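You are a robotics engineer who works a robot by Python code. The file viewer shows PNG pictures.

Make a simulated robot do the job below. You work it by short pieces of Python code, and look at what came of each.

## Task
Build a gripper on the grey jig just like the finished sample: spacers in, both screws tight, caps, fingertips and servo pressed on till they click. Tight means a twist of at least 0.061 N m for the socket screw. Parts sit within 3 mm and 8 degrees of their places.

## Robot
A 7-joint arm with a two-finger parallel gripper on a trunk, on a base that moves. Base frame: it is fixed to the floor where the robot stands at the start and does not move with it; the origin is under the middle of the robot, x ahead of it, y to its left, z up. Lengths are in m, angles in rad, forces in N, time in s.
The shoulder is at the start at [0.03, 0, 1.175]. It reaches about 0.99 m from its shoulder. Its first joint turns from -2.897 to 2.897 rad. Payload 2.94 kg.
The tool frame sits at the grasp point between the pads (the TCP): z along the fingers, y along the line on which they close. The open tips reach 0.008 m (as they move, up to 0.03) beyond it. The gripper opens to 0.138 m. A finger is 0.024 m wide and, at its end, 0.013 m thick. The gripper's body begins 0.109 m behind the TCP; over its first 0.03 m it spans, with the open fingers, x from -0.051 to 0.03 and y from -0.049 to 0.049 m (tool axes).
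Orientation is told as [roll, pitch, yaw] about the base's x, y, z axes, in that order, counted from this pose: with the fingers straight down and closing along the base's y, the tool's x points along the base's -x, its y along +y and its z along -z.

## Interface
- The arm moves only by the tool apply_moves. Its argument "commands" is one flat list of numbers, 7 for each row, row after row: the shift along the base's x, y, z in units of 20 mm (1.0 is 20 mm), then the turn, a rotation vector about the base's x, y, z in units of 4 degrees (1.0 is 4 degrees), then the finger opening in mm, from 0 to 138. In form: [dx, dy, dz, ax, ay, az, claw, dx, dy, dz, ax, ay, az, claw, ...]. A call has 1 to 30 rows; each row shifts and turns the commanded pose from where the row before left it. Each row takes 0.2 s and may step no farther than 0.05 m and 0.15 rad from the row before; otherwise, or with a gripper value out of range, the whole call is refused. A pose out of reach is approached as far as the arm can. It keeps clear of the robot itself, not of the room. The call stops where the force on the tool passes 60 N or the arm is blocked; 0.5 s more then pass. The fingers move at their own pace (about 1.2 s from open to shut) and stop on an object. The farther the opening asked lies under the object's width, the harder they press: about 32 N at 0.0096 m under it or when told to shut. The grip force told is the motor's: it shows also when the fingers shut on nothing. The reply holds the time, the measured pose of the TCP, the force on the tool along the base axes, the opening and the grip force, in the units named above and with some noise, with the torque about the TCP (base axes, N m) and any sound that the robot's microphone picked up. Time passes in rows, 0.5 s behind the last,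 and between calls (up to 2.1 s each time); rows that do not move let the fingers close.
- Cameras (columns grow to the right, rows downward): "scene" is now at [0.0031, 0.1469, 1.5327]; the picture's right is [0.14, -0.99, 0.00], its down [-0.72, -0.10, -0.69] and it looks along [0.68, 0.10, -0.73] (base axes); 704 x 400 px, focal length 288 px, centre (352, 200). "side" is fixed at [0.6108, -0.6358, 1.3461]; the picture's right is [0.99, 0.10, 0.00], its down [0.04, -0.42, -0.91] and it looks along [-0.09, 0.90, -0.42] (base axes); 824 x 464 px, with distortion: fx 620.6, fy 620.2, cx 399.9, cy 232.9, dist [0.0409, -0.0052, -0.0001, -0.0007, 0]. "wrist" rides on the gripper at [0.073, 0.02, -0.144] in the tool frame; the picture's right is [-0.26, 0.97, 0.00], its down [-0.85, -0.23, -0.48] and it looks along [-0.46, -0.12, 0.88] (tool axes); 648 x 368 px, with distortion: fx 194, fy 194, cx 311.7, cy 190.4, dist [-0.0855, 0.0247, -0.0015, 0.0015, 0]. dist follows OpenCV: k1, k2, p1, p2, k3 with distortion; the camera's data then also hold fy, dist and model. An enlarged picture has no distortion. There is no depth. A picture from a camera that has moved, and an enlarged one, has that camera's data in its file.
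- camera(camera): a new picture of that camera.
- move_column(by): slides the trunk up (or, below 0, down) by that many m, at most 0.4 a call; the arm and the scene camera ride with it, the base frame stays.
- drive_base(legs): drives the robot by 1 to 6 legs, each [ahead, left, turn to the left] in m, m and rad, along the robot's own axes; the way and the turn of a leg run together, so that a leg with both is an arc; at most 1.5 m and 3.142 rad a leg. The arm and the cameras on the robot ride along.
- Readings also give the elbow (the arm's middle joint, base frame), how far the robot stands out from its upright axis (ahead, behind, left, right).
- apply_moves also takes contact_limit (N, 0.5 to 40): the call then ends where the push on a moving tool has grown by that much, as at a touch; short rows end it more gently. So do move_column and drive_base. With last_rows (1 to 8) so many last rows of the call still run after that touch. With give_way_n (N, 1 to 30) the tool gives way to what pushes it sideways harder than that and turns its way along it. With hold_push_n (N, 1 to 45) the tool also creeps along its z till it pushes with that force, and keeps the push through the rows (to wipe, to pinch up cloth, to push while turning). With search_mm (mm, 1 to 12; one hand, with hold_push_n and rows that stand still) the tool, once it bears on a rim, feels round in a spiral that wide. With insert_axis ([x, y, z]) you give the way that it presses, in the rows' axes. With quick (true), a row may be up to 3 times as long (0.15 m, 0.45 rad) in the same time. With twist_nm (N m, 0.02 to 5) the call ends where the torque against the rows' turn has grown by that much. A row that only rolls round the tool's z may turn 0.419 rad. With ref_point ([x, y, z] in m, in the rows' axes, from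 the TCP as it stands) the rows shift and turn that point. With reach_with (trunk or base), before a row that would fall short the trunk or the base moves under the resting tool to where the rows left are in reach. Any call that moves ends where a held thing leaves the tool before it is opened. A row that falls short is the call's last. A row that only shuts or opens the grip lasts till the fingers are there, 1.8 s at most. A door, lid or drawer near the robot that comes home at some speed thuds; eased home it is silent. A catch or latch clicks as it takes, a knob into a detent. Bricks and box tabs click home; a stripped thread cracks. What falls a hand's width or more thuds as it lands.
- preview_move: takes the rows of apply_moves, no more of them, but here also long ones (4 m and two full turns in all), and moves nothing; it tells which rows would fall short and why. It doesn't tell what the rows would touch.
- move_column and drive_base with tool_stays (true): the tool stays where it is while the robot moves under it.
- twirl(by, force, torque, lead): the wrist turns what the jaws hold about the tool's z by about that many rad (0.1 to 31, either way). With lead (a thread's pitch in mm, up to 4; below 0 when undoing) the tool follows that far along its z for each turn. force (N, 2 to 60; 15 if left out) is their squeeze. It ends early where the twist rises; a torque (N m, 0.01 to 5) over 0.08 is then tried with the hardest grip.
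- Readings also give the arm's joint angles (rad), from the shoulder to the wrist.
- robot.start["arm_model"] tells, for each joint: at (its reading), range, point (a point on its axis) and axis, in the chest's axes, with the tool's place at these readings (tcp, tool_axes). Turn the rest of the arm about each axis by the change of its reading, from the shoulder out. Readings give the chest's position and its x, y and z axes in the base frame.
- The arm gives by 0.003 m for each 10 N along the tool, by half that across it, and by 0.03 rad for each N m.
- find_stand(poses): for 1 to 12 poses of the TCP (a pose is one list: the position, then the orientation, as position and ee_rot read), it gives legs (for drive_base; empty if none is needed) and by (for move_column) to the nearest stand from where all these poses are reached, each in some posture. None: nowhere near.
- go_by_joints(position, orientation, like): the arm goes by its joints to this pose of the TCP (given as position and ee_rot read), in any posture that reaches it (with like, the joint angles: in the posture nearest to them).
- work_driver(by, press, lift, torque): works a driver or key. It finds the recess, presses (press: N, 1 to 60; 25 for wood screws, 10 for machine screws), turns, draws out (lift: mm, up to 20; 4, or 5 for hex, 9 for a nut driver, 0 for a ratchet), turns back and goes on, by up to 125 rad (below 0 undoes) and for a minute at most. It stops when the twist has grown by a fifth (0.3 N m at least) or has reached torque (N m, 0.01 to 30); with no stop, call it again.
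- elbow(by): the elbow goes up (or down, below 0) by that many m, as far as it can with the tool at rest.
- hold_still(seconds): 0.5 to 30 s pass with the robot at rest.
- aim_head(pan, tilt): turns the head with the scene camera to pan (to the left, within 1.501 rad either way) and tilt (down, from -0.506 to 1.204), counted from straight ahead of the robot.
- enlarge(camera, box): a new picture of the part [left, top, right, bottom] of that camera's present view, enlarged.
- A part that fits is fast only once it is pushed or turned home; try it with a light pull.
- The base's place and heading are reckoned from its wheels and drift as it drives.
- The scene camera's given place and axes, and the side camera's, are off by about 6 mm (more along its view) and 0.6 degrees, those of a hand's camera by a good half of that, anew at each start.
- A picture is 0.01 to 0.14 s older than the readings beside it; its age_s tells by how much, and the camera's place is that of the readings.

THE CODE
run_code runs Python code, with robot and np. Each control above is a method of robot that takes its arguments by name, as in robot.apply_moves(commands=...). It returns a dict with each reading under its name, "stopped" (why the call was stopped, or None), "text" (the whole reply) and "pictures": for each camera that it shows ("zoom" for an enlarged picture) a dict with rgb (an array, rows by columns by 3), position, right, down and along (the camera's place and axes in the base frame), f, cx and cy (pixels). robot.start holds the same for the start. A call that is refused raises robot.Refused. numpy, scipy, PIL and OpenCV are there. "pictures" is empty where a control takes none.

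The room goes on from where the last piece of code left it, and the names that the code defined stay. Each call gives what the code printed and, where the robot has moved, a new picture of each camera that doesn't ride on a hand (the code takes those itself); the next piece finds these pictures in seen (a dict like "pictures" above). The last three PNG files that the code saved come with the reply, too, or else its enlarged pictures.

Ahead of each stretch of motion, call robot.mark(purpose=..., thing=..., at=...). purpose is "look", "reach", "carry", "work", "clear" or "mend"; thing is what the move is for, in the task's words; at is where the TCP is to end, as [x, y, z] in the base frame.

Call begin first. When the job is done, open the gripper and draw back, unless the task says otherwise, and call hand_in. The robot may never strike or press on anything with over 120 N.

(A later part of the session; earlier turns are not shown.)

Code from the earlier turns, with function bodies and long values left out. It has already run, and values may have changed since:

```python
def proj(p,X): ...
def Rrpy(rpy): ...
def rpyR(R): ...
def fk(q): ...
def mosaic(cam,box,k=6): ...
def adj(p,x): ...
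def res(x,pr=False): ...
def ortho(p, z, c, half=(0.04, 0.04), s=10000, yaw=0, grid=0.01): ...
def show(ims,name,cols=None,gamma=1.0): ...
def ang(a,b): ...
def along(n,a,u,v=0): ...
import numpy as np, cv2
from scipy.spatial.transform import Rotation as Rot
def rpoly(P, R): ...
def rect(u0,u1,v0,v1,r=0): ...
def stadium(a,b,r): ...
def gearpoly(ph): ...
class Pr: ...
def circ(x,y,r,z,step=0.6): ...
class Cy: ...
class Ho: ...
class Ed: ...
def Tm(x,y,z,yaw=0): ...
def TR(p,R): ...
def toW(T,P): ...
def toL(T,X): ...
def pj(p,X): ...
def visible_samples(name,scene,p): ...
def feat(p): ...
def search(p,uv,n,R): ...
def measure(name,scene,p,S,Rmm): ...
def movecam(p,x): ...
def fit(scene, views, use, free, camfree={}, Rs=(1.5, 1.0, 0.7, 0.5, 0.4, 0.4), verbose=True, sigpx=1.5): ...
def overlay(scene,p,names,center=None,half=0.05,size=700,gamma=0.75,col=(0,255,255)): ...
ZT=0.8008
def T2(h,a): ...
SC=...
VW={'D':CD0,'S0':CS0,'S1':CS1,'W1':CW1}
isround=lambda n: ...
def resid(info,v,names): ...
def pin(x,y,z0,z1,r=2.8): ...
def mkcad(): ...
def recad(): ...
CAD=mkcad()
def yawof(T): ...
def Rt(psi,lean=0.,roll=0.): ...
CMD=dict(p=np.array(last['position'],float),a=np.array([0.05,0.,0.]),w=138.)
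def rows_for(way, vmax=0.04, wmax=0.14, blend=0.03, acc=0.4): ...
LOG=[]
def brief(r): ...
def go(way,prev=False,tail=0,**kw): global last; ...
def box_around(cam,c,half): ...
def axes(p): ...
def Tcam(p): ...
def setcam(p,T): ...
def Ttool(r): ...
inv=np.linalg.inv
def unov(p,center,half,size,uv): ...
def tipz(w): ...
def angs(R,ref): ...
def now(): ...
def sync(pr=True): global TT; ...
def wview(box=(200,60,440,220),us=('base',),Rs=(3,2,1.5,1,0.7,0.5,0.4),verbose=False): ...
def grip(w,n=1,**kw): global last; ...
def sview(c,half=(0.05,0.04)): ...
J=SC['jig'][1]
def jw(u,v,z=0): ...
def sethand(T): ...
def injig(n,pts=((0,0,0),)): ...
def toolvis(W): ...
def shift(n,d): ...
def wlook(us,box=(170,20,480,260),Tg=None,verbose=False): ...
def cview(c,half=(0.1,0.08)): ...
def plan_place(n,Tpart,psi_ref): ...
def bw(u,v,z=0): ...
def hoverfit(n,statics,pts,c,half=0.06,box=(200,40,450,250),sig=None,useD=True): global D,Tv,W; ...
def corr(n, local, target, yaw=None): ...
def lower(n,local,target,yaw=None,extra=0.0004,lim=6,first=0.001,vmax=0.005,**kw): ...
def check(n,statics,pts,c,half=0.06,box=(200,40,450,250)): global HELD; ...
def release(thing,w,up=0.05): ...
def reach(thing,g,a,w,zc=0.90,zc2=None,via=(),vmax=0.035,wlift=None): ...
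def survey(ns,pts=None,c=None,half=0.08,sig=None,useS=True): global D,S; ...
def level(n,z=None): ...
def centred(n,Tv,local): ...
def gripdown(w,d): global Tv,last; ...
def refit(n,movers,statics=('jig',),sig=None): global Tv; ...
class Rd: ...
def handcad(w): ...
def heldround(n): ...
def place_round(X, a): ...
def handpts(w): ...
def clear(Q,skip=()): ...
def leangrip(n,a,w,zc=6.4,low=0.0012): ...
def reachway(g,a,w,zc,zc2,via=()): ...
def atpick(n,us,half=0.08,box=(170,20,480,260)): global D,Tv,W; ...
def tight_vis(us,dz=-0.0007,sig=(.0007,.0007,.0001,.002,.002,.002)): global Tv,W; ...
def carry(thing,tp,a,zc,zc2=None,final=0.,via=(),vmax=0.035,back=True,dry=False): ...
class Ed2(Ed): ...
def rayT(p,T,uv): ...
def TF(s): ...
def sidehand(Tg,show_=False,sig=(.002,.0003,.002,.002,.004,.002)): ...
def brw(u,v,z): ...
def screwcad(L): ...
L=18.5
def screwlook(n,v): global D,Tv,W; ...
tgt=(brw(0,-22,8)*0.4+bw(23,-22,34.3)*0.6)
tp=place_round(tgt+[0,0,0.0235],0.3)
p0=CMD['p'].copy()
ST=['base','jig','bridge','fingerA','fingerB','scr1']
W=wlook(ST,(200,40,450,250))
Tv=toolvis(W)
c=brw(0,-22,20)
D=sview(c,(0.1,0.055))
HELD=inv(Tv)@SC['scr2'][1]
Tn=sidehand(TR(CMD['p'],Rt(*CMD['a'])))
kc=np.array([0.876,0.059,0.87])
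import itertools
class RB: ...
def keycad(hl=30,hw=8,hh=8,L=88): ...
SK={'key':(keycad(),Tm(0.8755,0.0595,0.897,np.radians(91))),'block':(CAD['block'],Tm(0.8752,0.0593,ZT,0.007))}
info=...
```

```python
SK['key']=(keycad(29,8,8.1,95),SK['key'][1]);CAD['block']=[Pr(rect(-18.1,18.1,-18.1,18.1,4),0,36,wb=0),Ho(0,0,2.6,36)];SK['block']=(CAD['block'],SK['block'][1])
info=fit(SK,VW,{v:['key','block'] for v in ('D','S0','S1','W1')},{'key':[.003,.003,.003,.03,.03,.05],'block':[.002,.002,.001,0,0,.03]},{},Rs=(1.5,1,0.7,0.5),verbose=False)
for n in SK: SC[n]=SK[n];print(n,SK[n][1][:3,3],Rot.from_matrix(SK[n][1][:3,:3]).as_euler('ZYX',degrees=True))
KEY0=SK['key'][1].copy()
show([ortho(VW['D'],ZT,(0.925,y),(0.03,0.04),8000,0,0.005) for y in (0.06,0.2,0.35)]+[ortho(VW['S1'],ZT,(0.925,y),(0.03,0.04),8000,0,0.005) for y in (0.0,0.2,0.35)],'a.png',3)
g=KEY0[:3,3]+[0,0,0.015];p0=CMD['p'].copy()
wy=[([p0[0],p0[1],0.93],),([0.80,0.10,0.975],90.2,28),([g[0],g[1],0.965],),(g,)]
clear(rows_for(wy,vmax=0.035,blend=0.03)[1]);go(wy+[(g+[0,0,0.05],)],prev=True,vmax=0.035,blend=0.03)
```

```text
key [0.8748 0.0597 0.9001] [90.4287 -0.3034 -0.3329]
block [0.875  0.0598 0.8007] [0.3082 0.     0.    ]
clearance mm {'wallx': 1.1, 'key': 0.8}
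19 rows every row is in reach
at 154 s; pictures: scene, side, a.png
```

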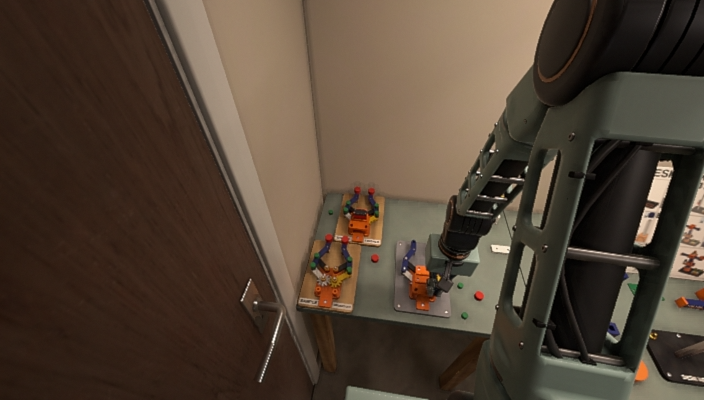

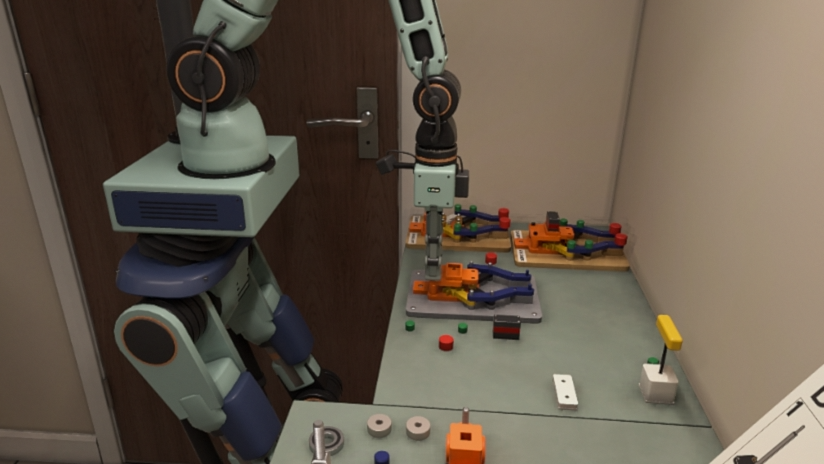

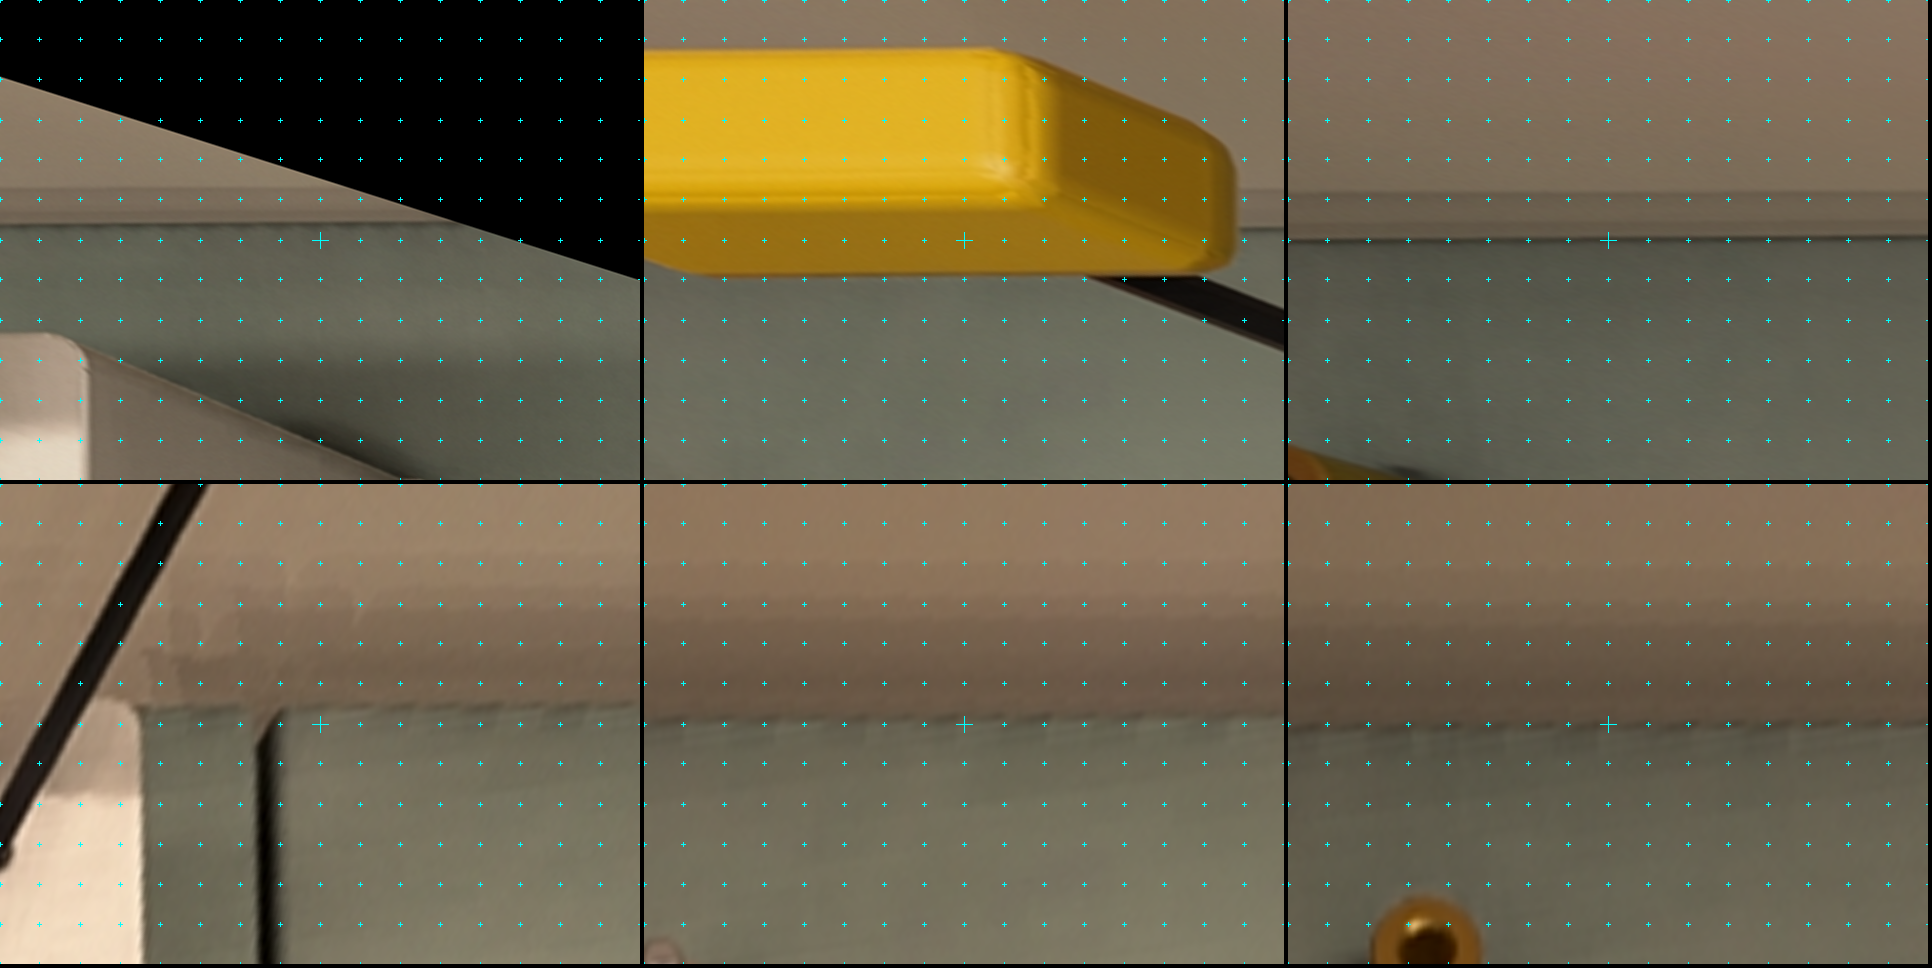

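```python
release('second screw',14)
SC['scr2']=(CAD['screw'],Tm(*jw(22.7,-21.6,42.4)))
CMD['p']+=np.array([-0.0004,0,0.0002])
robot.mark(purpose='reach',thing='hex key',at=g.tolist())
p0=CMD['p'].copy()
go([([p0[0],p0[1],0.93],),([0.80,0.10,0.975],90.3,28),([g[0],g[1],0.965],),(g,)],vmax=0.035,blend=0.03,tail=2)
W=wlook([],(170,20,480,260))
fit(SC,{'W':W},{'W':['key','block','capF']},{},{'W':[.001,.001,.001,.003,.003,.003]},Rs=(2.5,2,1.5,1,0.7,0.5));Tv=toolvis(W);sethand(Tv)
print('key in tool',toL(Tv,KEY0[:3,3]),'hole in tool',toL(Tv,toW(SC['block'][1],(0,0,36))))
D=sview(g,(0.09,0.1))
show([overlay(SC,W,['key','block','capF'],KEY0[:3,3]-[0,0,0.01],0.06,700),overlay(SC,D,['key','block'],KEY0[:3,3],0.07,700)],'a.png')
survey(['base','bridge','scr1','scr2'],sig=[.001,.001,.002,.003,.003,.01],useS=True,c=jw(35,0,30),half=0.045)
```

```text
t 154.9 pos [0.5693, 0.2664, 0.8757] err mm [ 1.4  0.4 -0.4] rot err [-0.11  0.06 -0.3 ] F [0.0, -0.6, 0.4] Tq [0.02, -0.01, -0.01] w 0.0131 gf 0.0 stop None {'mean force': [-0.32, 0.24, 1.39]}
   > mean force: [-0.32, 0.24, 1.39]
   > joints allow a turn about the tool's z of: [4.189, -4.014]
t 159.1 pos [0.8763, 0.0608, 0.9146] err mm [ 1.5  1.1 -0.5] rot err [-0.11 -0.   -0.  ] F [0.0, 0.5, -0.1] Tq [0.01, 0.01, 0.0] w 0.0274 gf 0.1 stop None {'mean force': [0.44, -0.08, -0.19]}
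   > mean force: [0.44, -0.08, -0.19]
   > joints allow a turn about the tool's z of: [5.236, -1.396]
   W d mm [-0.96 -1.4  -0.65] deg [ 0.19 -0.28 -0.05] | sd [0.19 0.21 0.17] [0.06 0.06 0.06]
tool vis [874.62  58.79 914.81] [90.4   0.19 -0.28] cmd [874.81  59.74 915.14] [90.3  0.   0. ] rep [875.5   61.08 913.25] [90.22 -0.04  0.01]
key in tool [-0.9026 -0.1265 14.6776] hole in tool [-0.8048  0.0185 78.0659]
base in jig: [[-0.04, -0.04, -0.12], [72.96, 0.18, -0.09]] yaw/pitch/roll [ 0.17 -0.03 -0.11]
bridge in jig: [[22.82, 22.59, 26.33], [22.63, -21.41, 26.31], [87.72, 0.29, 25.87]] yaw/pitch/roll [-0.26  0.39  0.03]
scr1 in jig: [[22.77, 22.05, 42.42]] yaw/pitch/roll [-0.42  0.   -0.01]
scr2 in jig: [[22.86, -21.94, 42.36]] yaw/pitch/roll [-0.4   0.   -0.01]
at 159 s; pictures: scene, side, a.png, b.png
```

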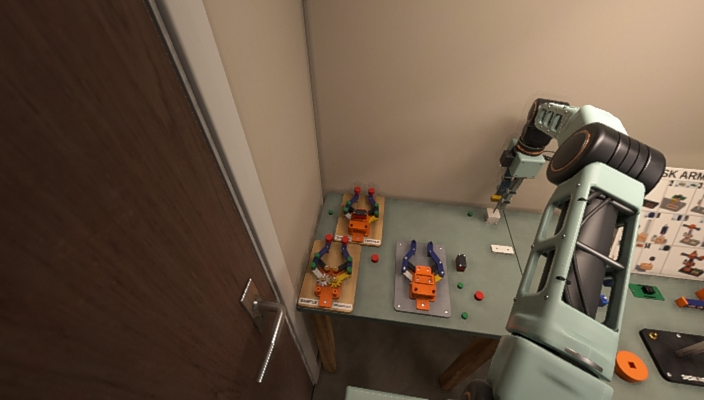

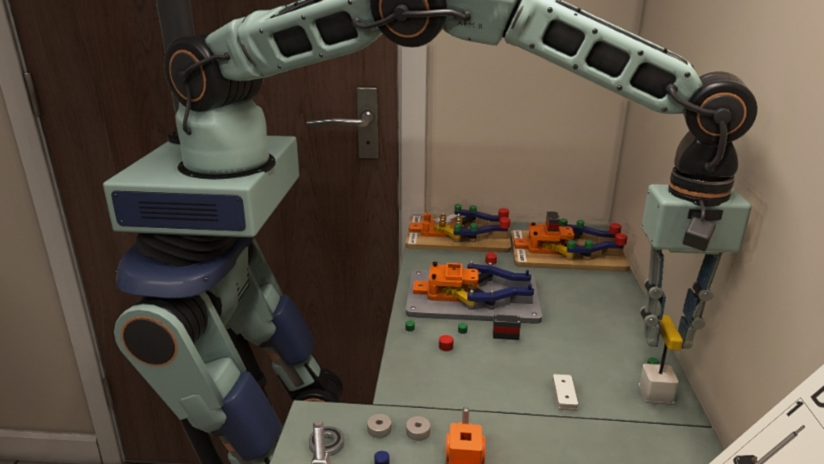

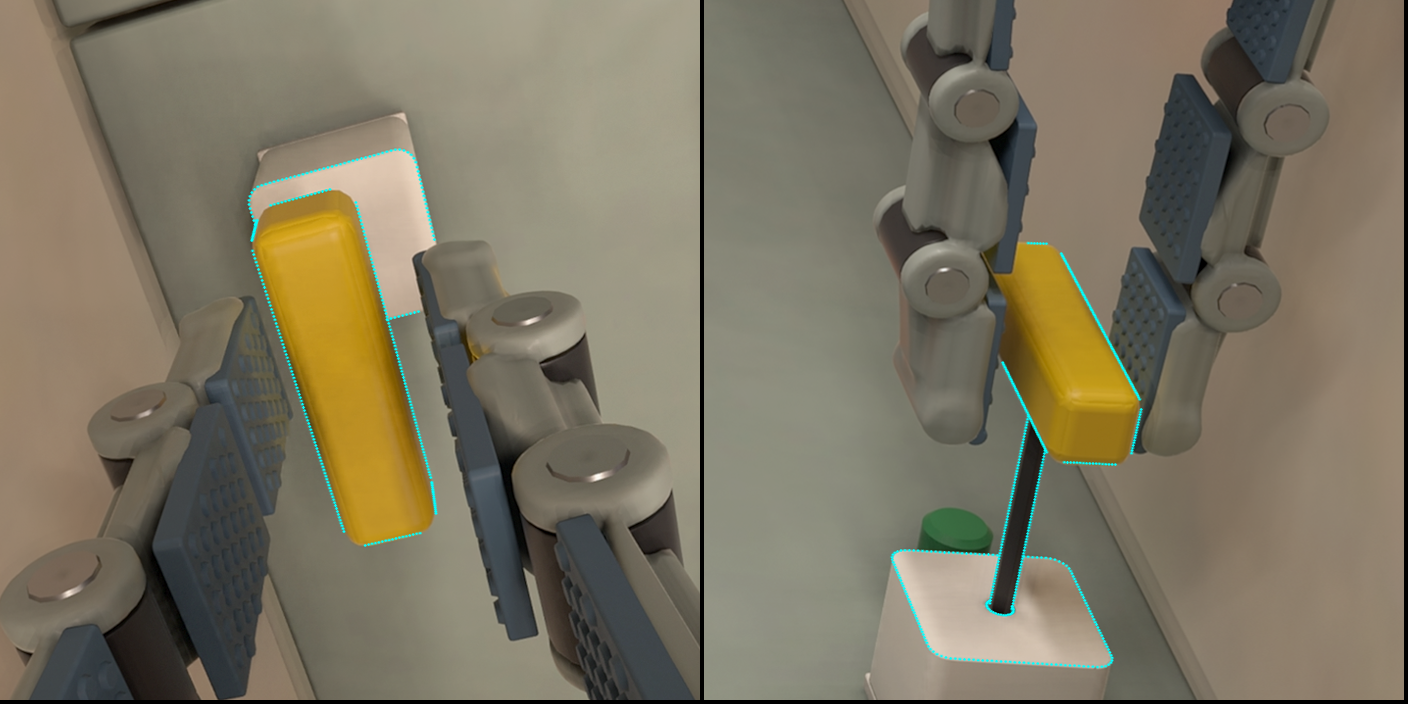

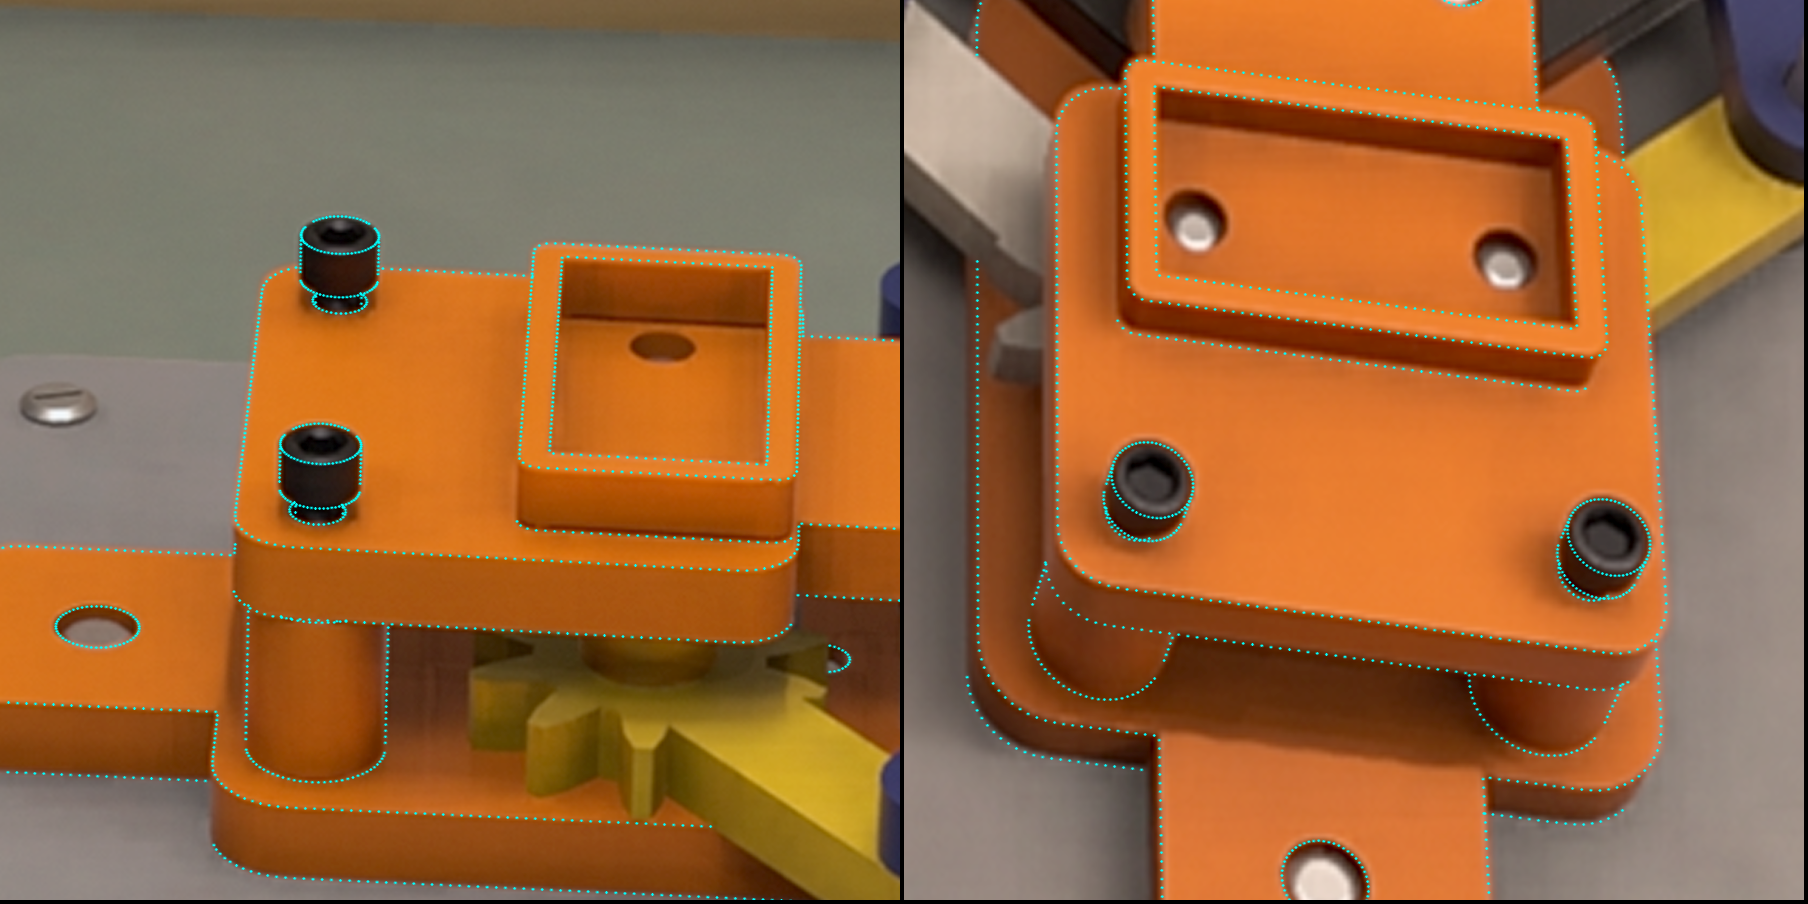

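```python
gripdown(0,[0.0001,0.0008,0]);HELD=centred('key',Tv,(0,0,0));print(HELD[:3,3])
sc=SC['scr2'][1][:3,3]
tp=np.array([sc[0],sc[1],sc[2]+0.005+0.099+0.0147])
p0=CMD['p'].copy();robot.mark(purpose='carry',thing='hex key',at=tp.tolist())
go([(p0+[0,0,0.066],),(tp+[0,0,0.03],90.3),(tp,)],tail=2,vmax=0.035,blend=0.02,acc=0.25)
ST=['base','jig','bridge','fingerA','fingerB','scr1','scr2']
W=wlook(ST,(170,20,480,260));Tv=toolvis(W)
SC['key']=(SC['key'][0],Tv@HELD);D=sview(sc+[0,0,0.055],(0.09,0.08))
show([overlay(SC,W,['key','bridge','scr1','scr2'],sc+[0,0,0.03],0.07,800),overlay(SC,D,['key','bridge','scr1','scr2'],sc+[0,0,0.055],0.07,800)],'a.png')
```

```text
t 160.1 pos [0.8764, 0.0614, 0.9142] err mm [ 1.5  0.9 -0.9] rot err [-0.11 -0.12 -0.12] F [-0.1, -0.8, -1.0] Tq [0.0, 0.03, 0.01] w 0.0158 gf 31.9 stop None {'mean force': [0.12, 0.38, 0.52]}
   > mean force: [0.12, 0.38, 0.52]
   > joints allow a turn about the tool's z of: [5.236, -1.396]
[-0.0001  0.      0.0147]
t 164.0 pos [0.5695, 0.2663, 0.9702] err mm [ 0.8  0.5 -1.7] rot err [-0.11 -0.   -0.12] F [-1.0, -0.6, -0.1] Tq [-0.01, -0.02, 0.06] w 0.0158 gf 32.0 stop None {'mean force': [0.07, -0.26, -0.33]}
   > mean force: [0.07, -0.26, -0.33]
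   > joints allow a turn about the tool's z of: [5.76, -2.443]
tool vis [568.71 265.84 971.88] [90.25  0.08 -0.32] cmd [568.73 265.83 971.86] [90.3  0.   0. ] rep [569.82 267.35 971.06] [90.2  -0.13 -0.07]
at 164 s; pictures: scene, side, a.png
```

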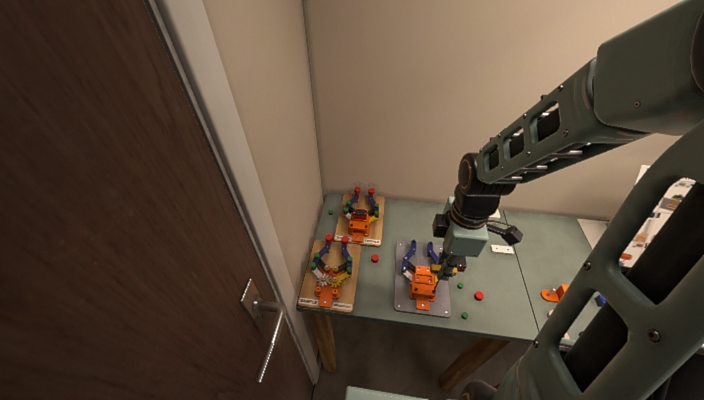

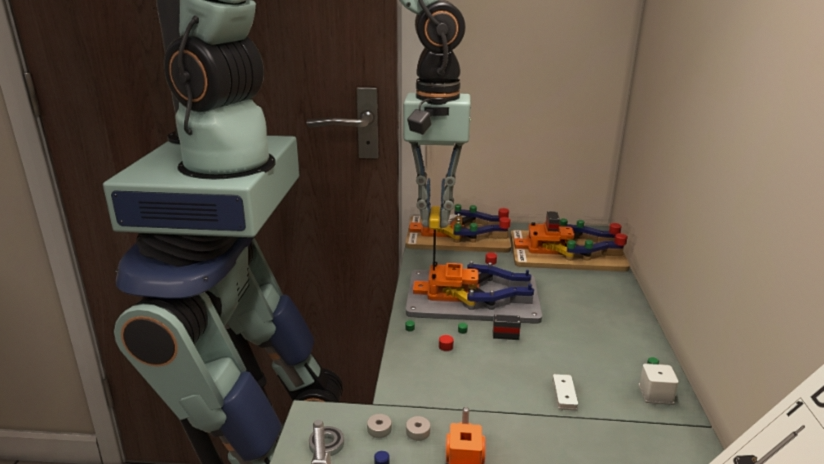

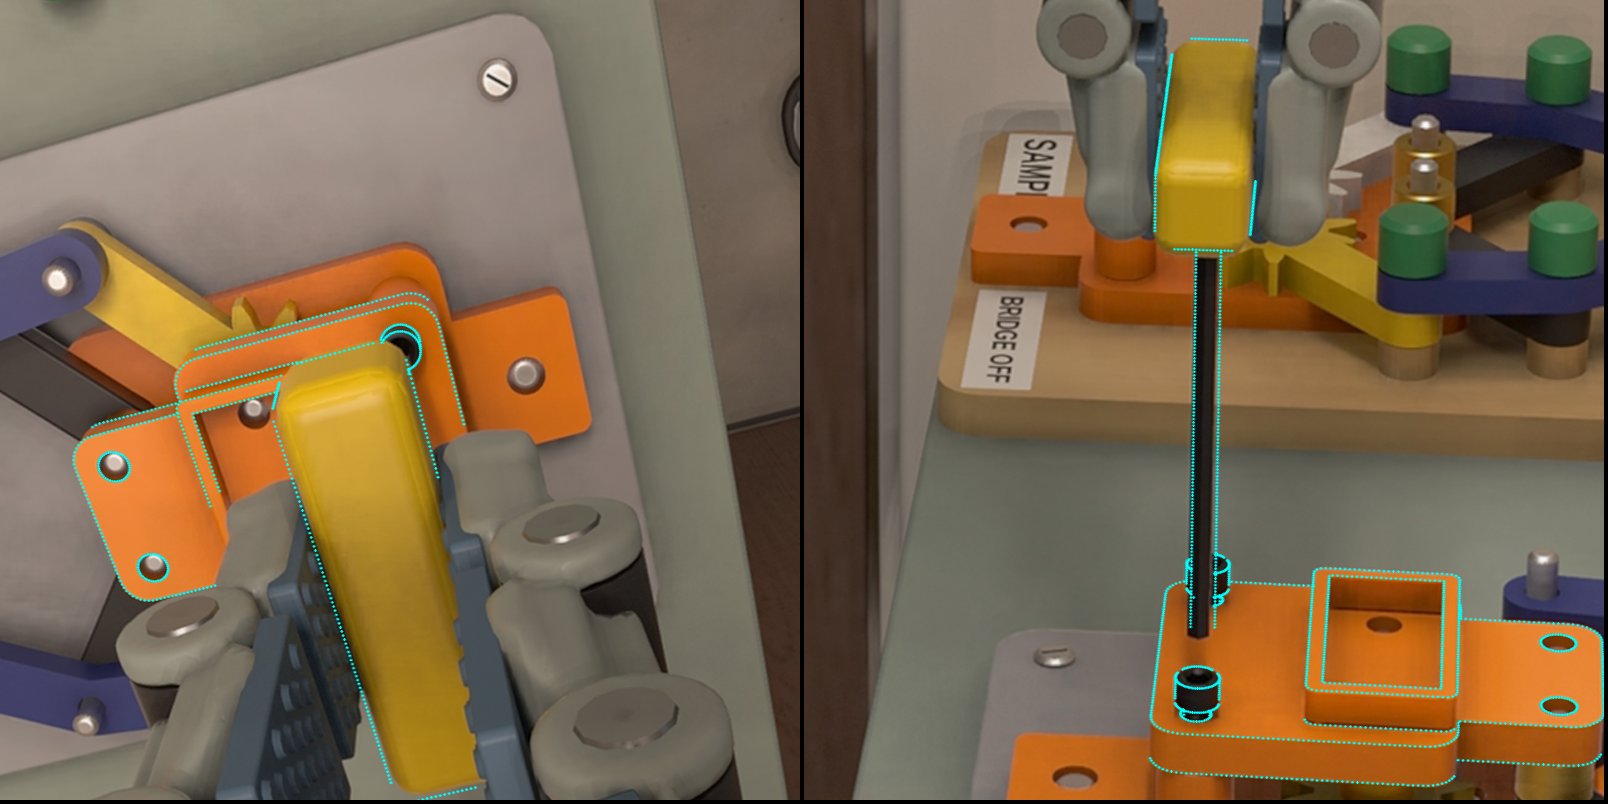

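```python
def sceneview(c,half=(0.13,0.13)):
    S=cview(c,half);fit(SC,{'S':S},{'S':['jig','base','bridge']},{},{'S':[.001]*3+[.002]*3},Rs=(2,1.5,1,0.7,0.5),verbose=False);return S
S=sceneview(jw(60,0,40))
def keyfit(LK=95.5):
    SC['key']=([RB((29,8,8.1),3.,0),Cy(0,0,2.0,-LK,-8,wt=0,wb=1.5)],SC['key'][1])
    info=fit(SC,{'W':W,'D':D,'S':S},{'W':['key'],'D':['key'],'S':['key']},{'key':[.001,.001,.001,.02,.02,.01]},{},Rs=(1.5,1,0.7,0.5,0.4),verbose=False)
    for v in 'WDS': resid(info,v,['key'])
    K=SC['key'][1];print('handle',np.round(toL(J,K[:3,3]),2),'tip',np.round(toL(J,toW(K,(0,0,-LK))),2),'in tool',np.round(toL(Tv,K[:3,3]),2),np.round(toL(Tv,toW(K,(0,0,-LK))),2))
keyfit()
show([overlay(SC,S,['key','scr1','scr2'],sc+[0,0,0.04],0.06,700),overlay(SC,D,['key','scr1','scr2'],sc+[0,0,0.01],0.02,700)],'a.png')
```

```text
W key 0ax0:0.02(0.06) 0ax1:0.11(0.13) 0ax2:0.25(0.02) 1sil:0.02(0.07)
D key 0ax0:0.06(0.20) 0ax1:-0.02(0.16) 0ax2:0.04(0.06) 1cbot:0.41(0.05) 1sil:-0.12(0.13)
S key 0ax0:-0.47(0.48) 0ax1:0.04(0.16) 0ax2:0.38(0.12) 1cbot:0.10(0.24) 1sil:-0.15(0.07)
handle [ 22.64 -22.07 145.91] tip [ 22.81 -21.46  50.41] in tool [ 0.17  0.29 15.17] [ -0.3    0.65 110.66]
at 164 s; pictures: a.png
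```

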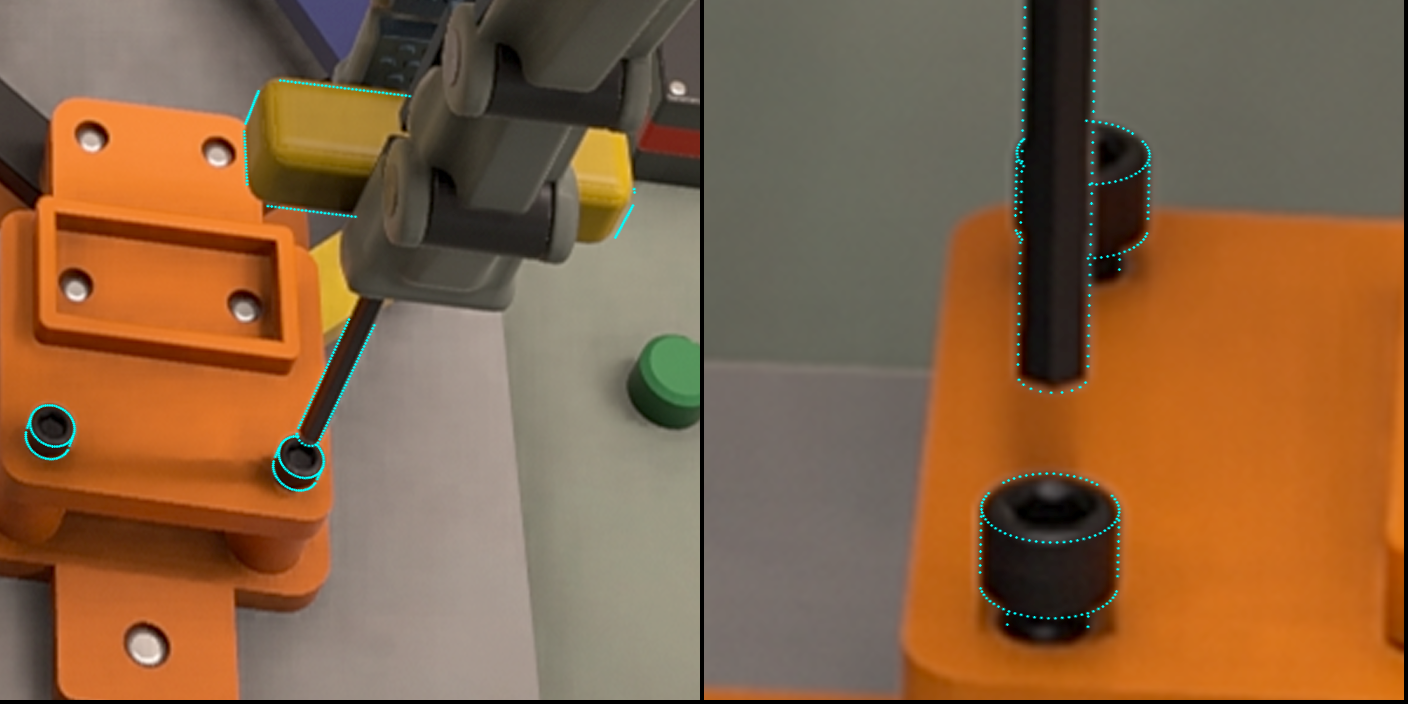

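```python
LK=95.0;keyfit(LK);HELD=inv(Tv)@SC['key'][1]
robot.mark(purpose='work',thing='right screw',at=(CMD['p']-[0,0,0.013]).tolist())
last=robot.work_driver(by=40,press=10,lift=5,torque=0.09)
print(last['text'])
```

```text
W key 0ax0:0.02(0.06) 0ax1:0.06(0.11) 0ax2:0.25(0.02) 1sil:0.04(0.09)
D key 0ax0:0.06(0.20) 0ax1:-0.03(0.15) 0ax2:0.04(0.04) 1cbot:0.05(0.04) 1sil:-0.12(0.13)
S key 0ax0:-0.47(0.51) 0ax1:0.03(0.17) 0ax2:0.38(0.11) 1cbot:-0.05(0.29) 1sil:-0.16(0.08)
handle [ 22.64 -22.06 145.87] tip [ 22.8  -21.44  50.87] in tool [ 0.16  0.29 15.2 ] [ -0.32   0.66 110.2 ]
t: 231.9
position: [0.5701, 0.2666, 0.9658]
ee_rot: [0.004, 0.001, 2.671]
force: [0.6, -0.2, 0.6]
wrist_torque: [-0.02, -0.04, 0.01]
gripper_width: 0.0158
grasp_force: 32.3
joint angles: [-0.876, 0.421, -1.026, 2.34, 0.597, 0.665, 3.012]
elbow: [0.3624, 0.3856, 1.4952]
trunk travel left (down, up): [-0.394, 0.059]
robot x, y, heading: [0.2057, 0.2799, -0.002]
stands out: [0.442, 0.283, 0.283, 0.283]
chest position: [0.2063, 0.2798, 1.1738]
chest axes: [[1.0, 0.0005, 0.0002], [-0.0005, 1.0, 0.0001], [-0.0002, -0.0001, 1.0]]
head pan, tilt: [0.143, 0.813]
turned: 6.301
at 232 s; pictures: scene, side
```

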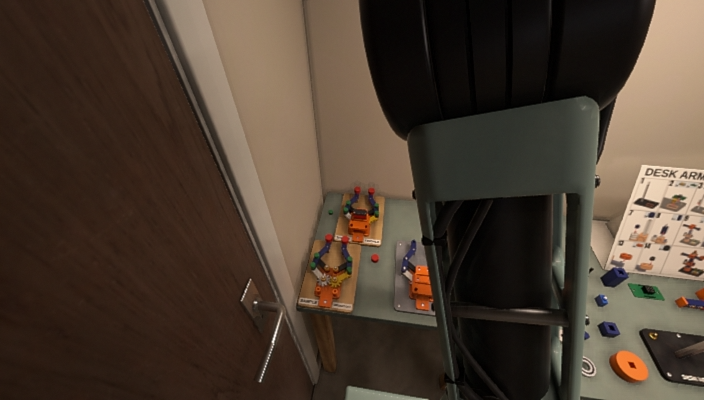

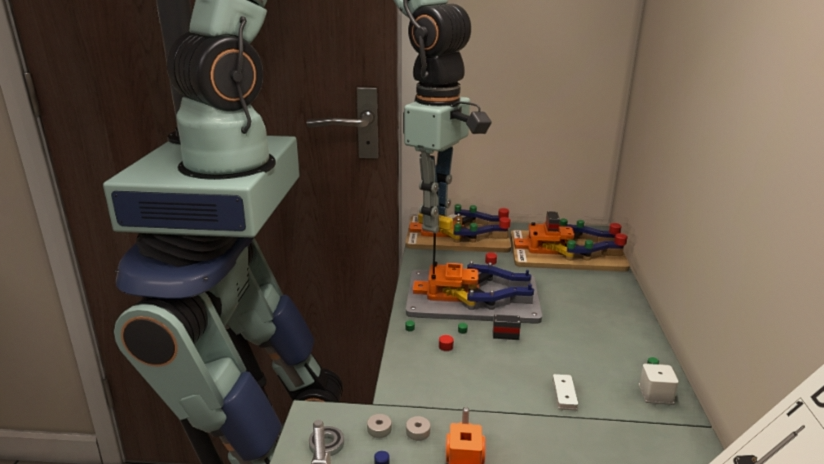

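```python
def resync(psi_ref):
    a=angs(Rrpy(last['ee_rot']),psi_ref);CMD['a']=a;CMD['p']=np.array(last['position'],float)+[-0.0008,-0.0003,0.001];print(CMD)
resync(-200)
W=wlook(ST,(170,20,480,260));Tv=toolvis(W)
SC['key']=(SC['key'][0],Tv@HELD);D=sview(sc+[0,0,0.055],(0.09,0.08))
fit(SC,{'D':D},{'D':['scr2']},{'scr2':[.0005,.0002,.002,0,0,0]},{},Rs=(1.5,1,0.7,0.5,0.4),verbose=False);injig('scr2')
info=fit(SC,{'W':W,'D':D},{'W':['key'],'D':['key']},{'key':[.001,.001,.001,.02,.02,.01]},{},Rs=(1.5,1,0.7,0.5,0.4),verbose=False)
K=SC['key'][1];print('handle',np.round(toL(J,K[:3,3]),2),'tip',np.round(toL(J,toW(K,(0,0,-LK))),2),'in tool',np.round(toL(Tv,K[:3,3]),2),np.round(toL(Tv,toW(K,(0,0,-LK))),2))
show([overlay(SC,W,['key','bridge','scr1','scr2'],sc+[0,0,0.03],0.07,700),overlay(SC,D,['key','bridge','scr1','scr2'],sc+[0,0,0.003],0.02,700)],'a.png')
```

```text
{'p': array([0.5693, 0.2663, 0.9668]), 'a': array([-206.963 ,   -0.0573,    0.2292]), 'w': 0.0}
tool vis [569.24 265.81 966.68] [-206.84    0.23   -0.01] cmd [569.3 266.3 966.8] [-206.96   -0.06    0.23] rep [569.53 266.47 965.21] [-207.03   -0.03    0.15]
scr2 in jig: [[22.44, -21.94, 40.95]] yaw/pitch/roll [-0.4   0.   -0.01]
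handle [ 23.13 -22.03 140.11] tip [ 22.47 -22.04  45.11] in tool [-0.13  0.17 15.78] [ -0.34   0.51 110.78]
at 232 s; pictures: a.png
```

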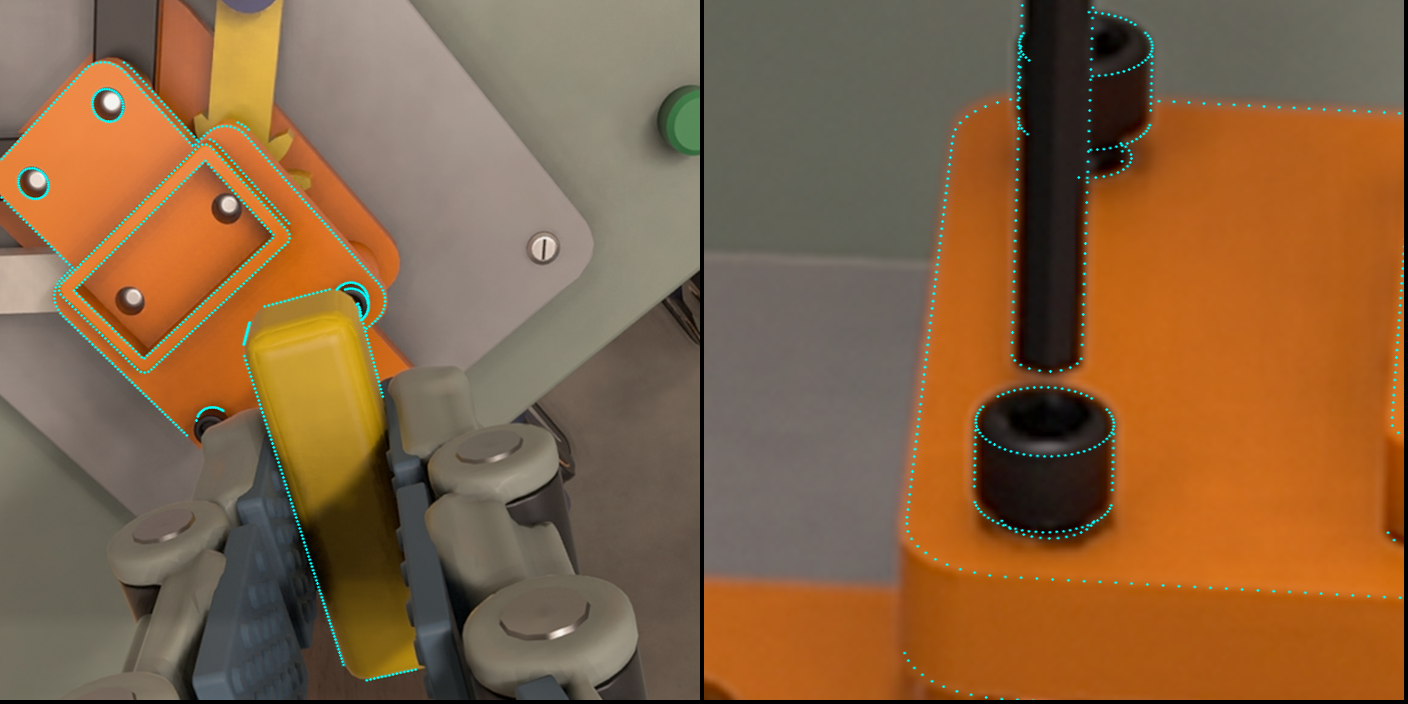

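```python
HELD=inv(Tv)@SC['key'][1]
last=robot.work_driver(by=40,press=10,lift=5,torque=0.09)
print(last['text'])
def driverlook(n):
    global W,D,Tv,HELD
    j=last['joint angles'];ref=-np.degrees(j[6]+0.6*(j[0]+j[2]+j[4]))*1.0
    resync(np.clip(-np.degrees(j[6])*1.2,-180,180))
    sc=SC[n][1][:3,3]
    W=wlook(['base','jig','bridge','fingerA','fingerB'],(170,20,480,260));Tv=toolvis(W)
    SC['key']=(SC['key'][0],Tv@HELD);D=sview(sc+[0,0,0.055],(0.09,0.08))
    fit(SC,{'D':D},{'D':[n]},{n:[.0005,.0002,.002,0,0,0]},{},Rs=(1.5,1,0.7,0.5,0.4),verbose=False);injig(n)
    fit(SC,{'W':W,'D':D},{'W':['key'],'D':['key']},{'key':[.001,.001,.001,.02,.02,.01]},{},Rs=(1.5,1,0.7,0.5,0.4),verbose=False)
    K=SC['key'][1];print('handle',np.round(toL(J,K[:3,3]),2),'tip',np.round(toL(J,toW(K,(0,0,-LK))),2),'in tool',np.round(toL(Tv,K[:3,3]),2),np.round(toL(Tv,toW(K,(0,0,-LK))),2))
    HELD=inv(Tv)@K
    show([overlay(SC,W,['key','bridge','scr1','scr2'],sc+[0,0,0.03],0.07,700),overlay(SC,D,['key','bridge','scr1','scr2'],sc+[0,0,0.003],0.02,700)],'a.png')
driverlook('scr2')
```

```text
t: 283.9
position: [0.5699, 0.2667, 0.9572]
ee_rot: [-0.001, -0.003, 0.746]
force: [-0.2, -0.5, -0.3]
wrist_torque: [-0.01, -0.05, 0.03]
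gripper_width: 0.0158
grasp_force: 32.2
joint angles: [-0.091, 0.267, -0.147, 2.347, 0.08, 0.529, -0.866]
elbow: [0.3637, 0.2863, 1.5132]
trunk travel left (down, up): [-0.395, 0.058]
robot x, y, heading: [0.2057, 0.2799, -0.002]
stands out: [0.418, 0.283, 0.283, 0.283]
chest position: [0.2063, 0.2798, 1.1744]
chest axes: [[1.0, 0.0005, 0.0001], [-0.0005, 1.0, 0.0], [-0.0001, 0.0, 1.0]]
head pan, tilt: [0.143, 0.813]
turned: 14.12
stopped: the twist has grown
{'p': array([0.5691, 0.2664, 0.9582]), 'a': array([42.7427,  0.1719, -0.0573]), 'w': 0.0}
tool vis [569.05 265.39 957.8 ] [42.77  0.18 -0.18] cmd [569.1 266.4 958.2] [42.74  0.17 -0.06] rep [568.99 266.32 957.45] [42.82  0.17 -0.1 ]
scr2 in jig: [[22.88, -21.95, 39.15]] yaw/pitch/roll [-0.4   0.   -0.01]
handle [ 22.94 -22.22 131.67] tip [ 22.89 -21.72  36.67] in tool [ 0.13  0.33 15.33] [  0.12   1.03 110.33]
at 284 s; pictures: scene, side, a.png
```

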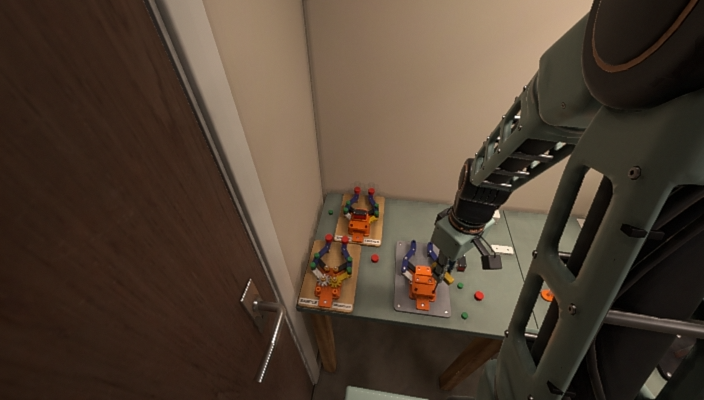

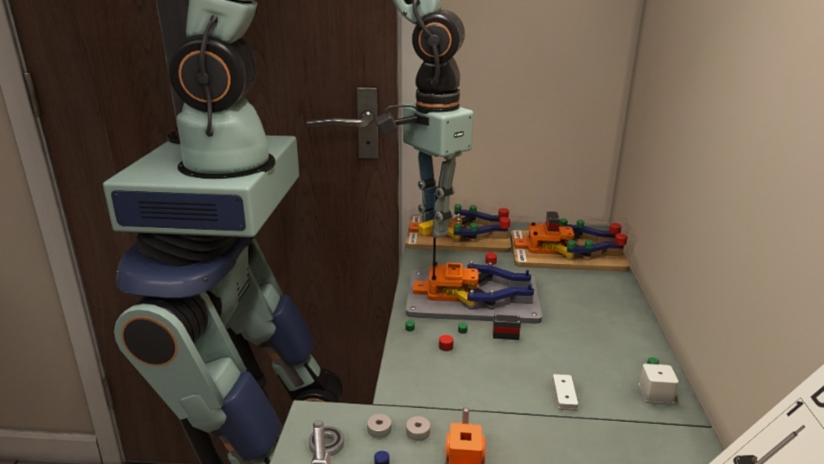

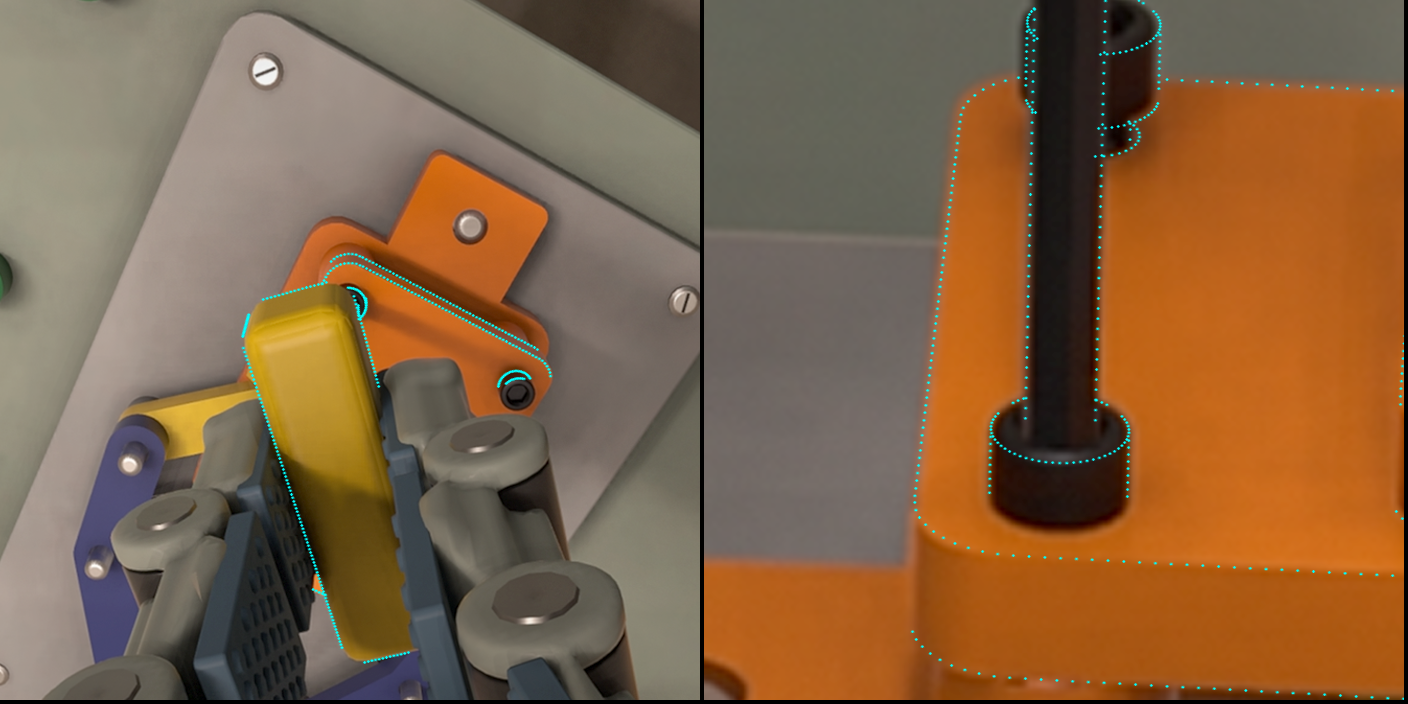

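```python
def twistcheck(n=14,step=1.2,lim=0.07):
    global last
    tip=toW(SC['key'][1],(0,0,-LK))-Tv[:3,3];y0=last['ee_rot'][2]
    last=robot.apply_moves(commands=[0,0,0,0,0,-step/4,0]*n,twist_nm=lim,ref_point=tip.tolist())
    print(last['text'].split('joint angles')[0],'turned deg',np.degrees(last['ee_rot'][2]-y0),'stop:',last['stopped'],[l for l in last['text'].split('\n') if 'sound' in l or 'heard' in l])
twistcheck()
```

```text
t: 285.1
position: [0.5699, 0.267, 0.9572]
ee_rot: [0.003, -0.002, 0.702]
force: [0.2, -0.2, 0.4]
wrist_torque: [0.02, 0.02, 0.02]
gripper_width: 0.0158
grasp_force: 32.2
 turned deg -2.5210142985756243 stop: stopped in row 4: the torque grew by the amount asked; the commanded pose is now the measured one []
at 285 s; pictures: scene, side
```

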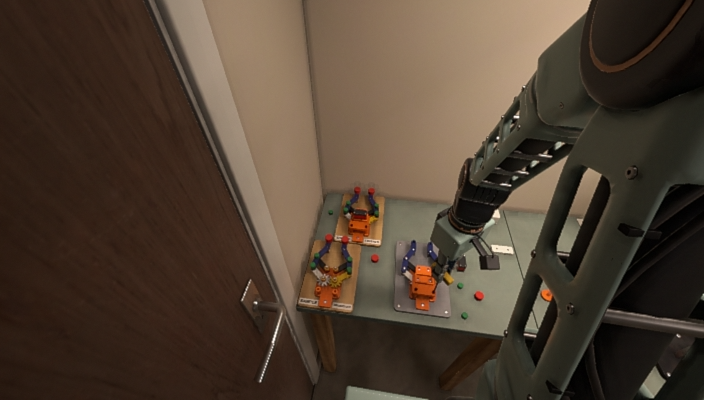

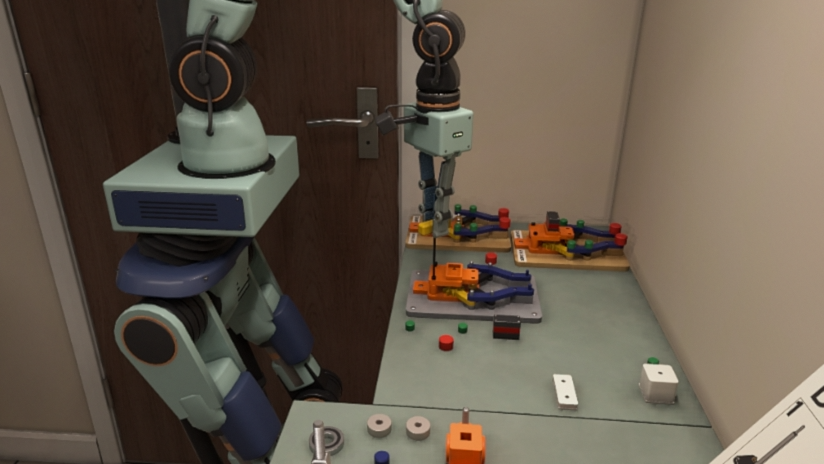

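```python
import inspect
resync(40)
W=wlook(['base','jig','bridge','fingerA','fingerB'],(170,20,480,260));Tv=toolvis(W)
sc=SC['scr2'][1][:3,3]
SC['key']=(SC['key'][0],Tv@HELD);D=sview(sc+[0,0,0.055],(0.09,0.08))
fit(SC,{'W':W,'D':D},{'W':['key'],'D':['key']},{'key':[.001,.001,.001,.02,.02,.01]},{},Rs=(1.5,1,0.7,0.5,0.4),verbose=False)
K=SC['key'][1];print('handle',np.round(toL(J,K[:3,3]),2),'tip',np.round(toL(J,toW(K,(0,0,-LK))),2),'in tool',np.round(toL(Tv,K[:3,3]),2),np.round(toL(Tv,toW(K,(0,0,-LK))),2))
injig('scr1');injig('scr2')
show([overlay(SC,W,['key','bridge','scr1','scr2'],sc+[0,0,0.03],0.07,700),overlay(SC,D,['key','bridge','scr1','scr2'],sc+[0,0,0.003],0.03,700)],'a.png')
for l in LOG[-8:]: print(l['t'],l['position'],l['ee_rot'],l['stopped'])
```

```text
{'p': array([0.5691, 0.2667, 0.9582]), 'a': array([40.2216,  0.1146,  0.1719]), 'w': 0.0}
tool vis [568.58 265.39 957.37] [40.44  0.24 -0.23] cmd [569.1 266.7 958.2] [40.22  0.11  0.17] rep [569.99 266.57 958.25] [40.29  0.04 -0.01]
handle [ 22.55 -22.17 131.43] tip [ 22.88 -21.77  36.43] in tool [ 0.05  0.33 15.15] [ -0.06   0.81 110.14]
scr1 in jig: [[22.77, 22.05, 42.42]] yaw/pitch/roll [-0.42  0.   -0.01]
scr2 in jig: [[22.88, -21.95, 39.15]] yaw/pitch/roll [-0.4   0.   -0.01]
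143.2 [0.5684, 0.3107, 0.8752] [0.0, 0.0, -0.002] None
143.9 [0.5685, 0.3107, 0.8751] [0.002, 0.002, 0.007] None
147.2 [0.7561, 0.0325, 0.8445] [0.0, 0.002, 0.0] None
152.2 [0.5674, 0.2668, 0.8911] [0.0, 0.001, 0.0] None
154.2 [0.5694, 0.2664, 0.876] [-0.002, 0.001, 0.0] None
154.9 [0.5693, 0.2664, 0.8757] [-0.002, 0.001, 0.0] None
159.1 [0.8763, 0.0608, 0.9146] [0.0, 0.002, 1.576] None
164.0 [0.5695, 0.2663, 0.9702] [0.0, 0.002, 1.574] None
at 285 s; pictures: a.png
```

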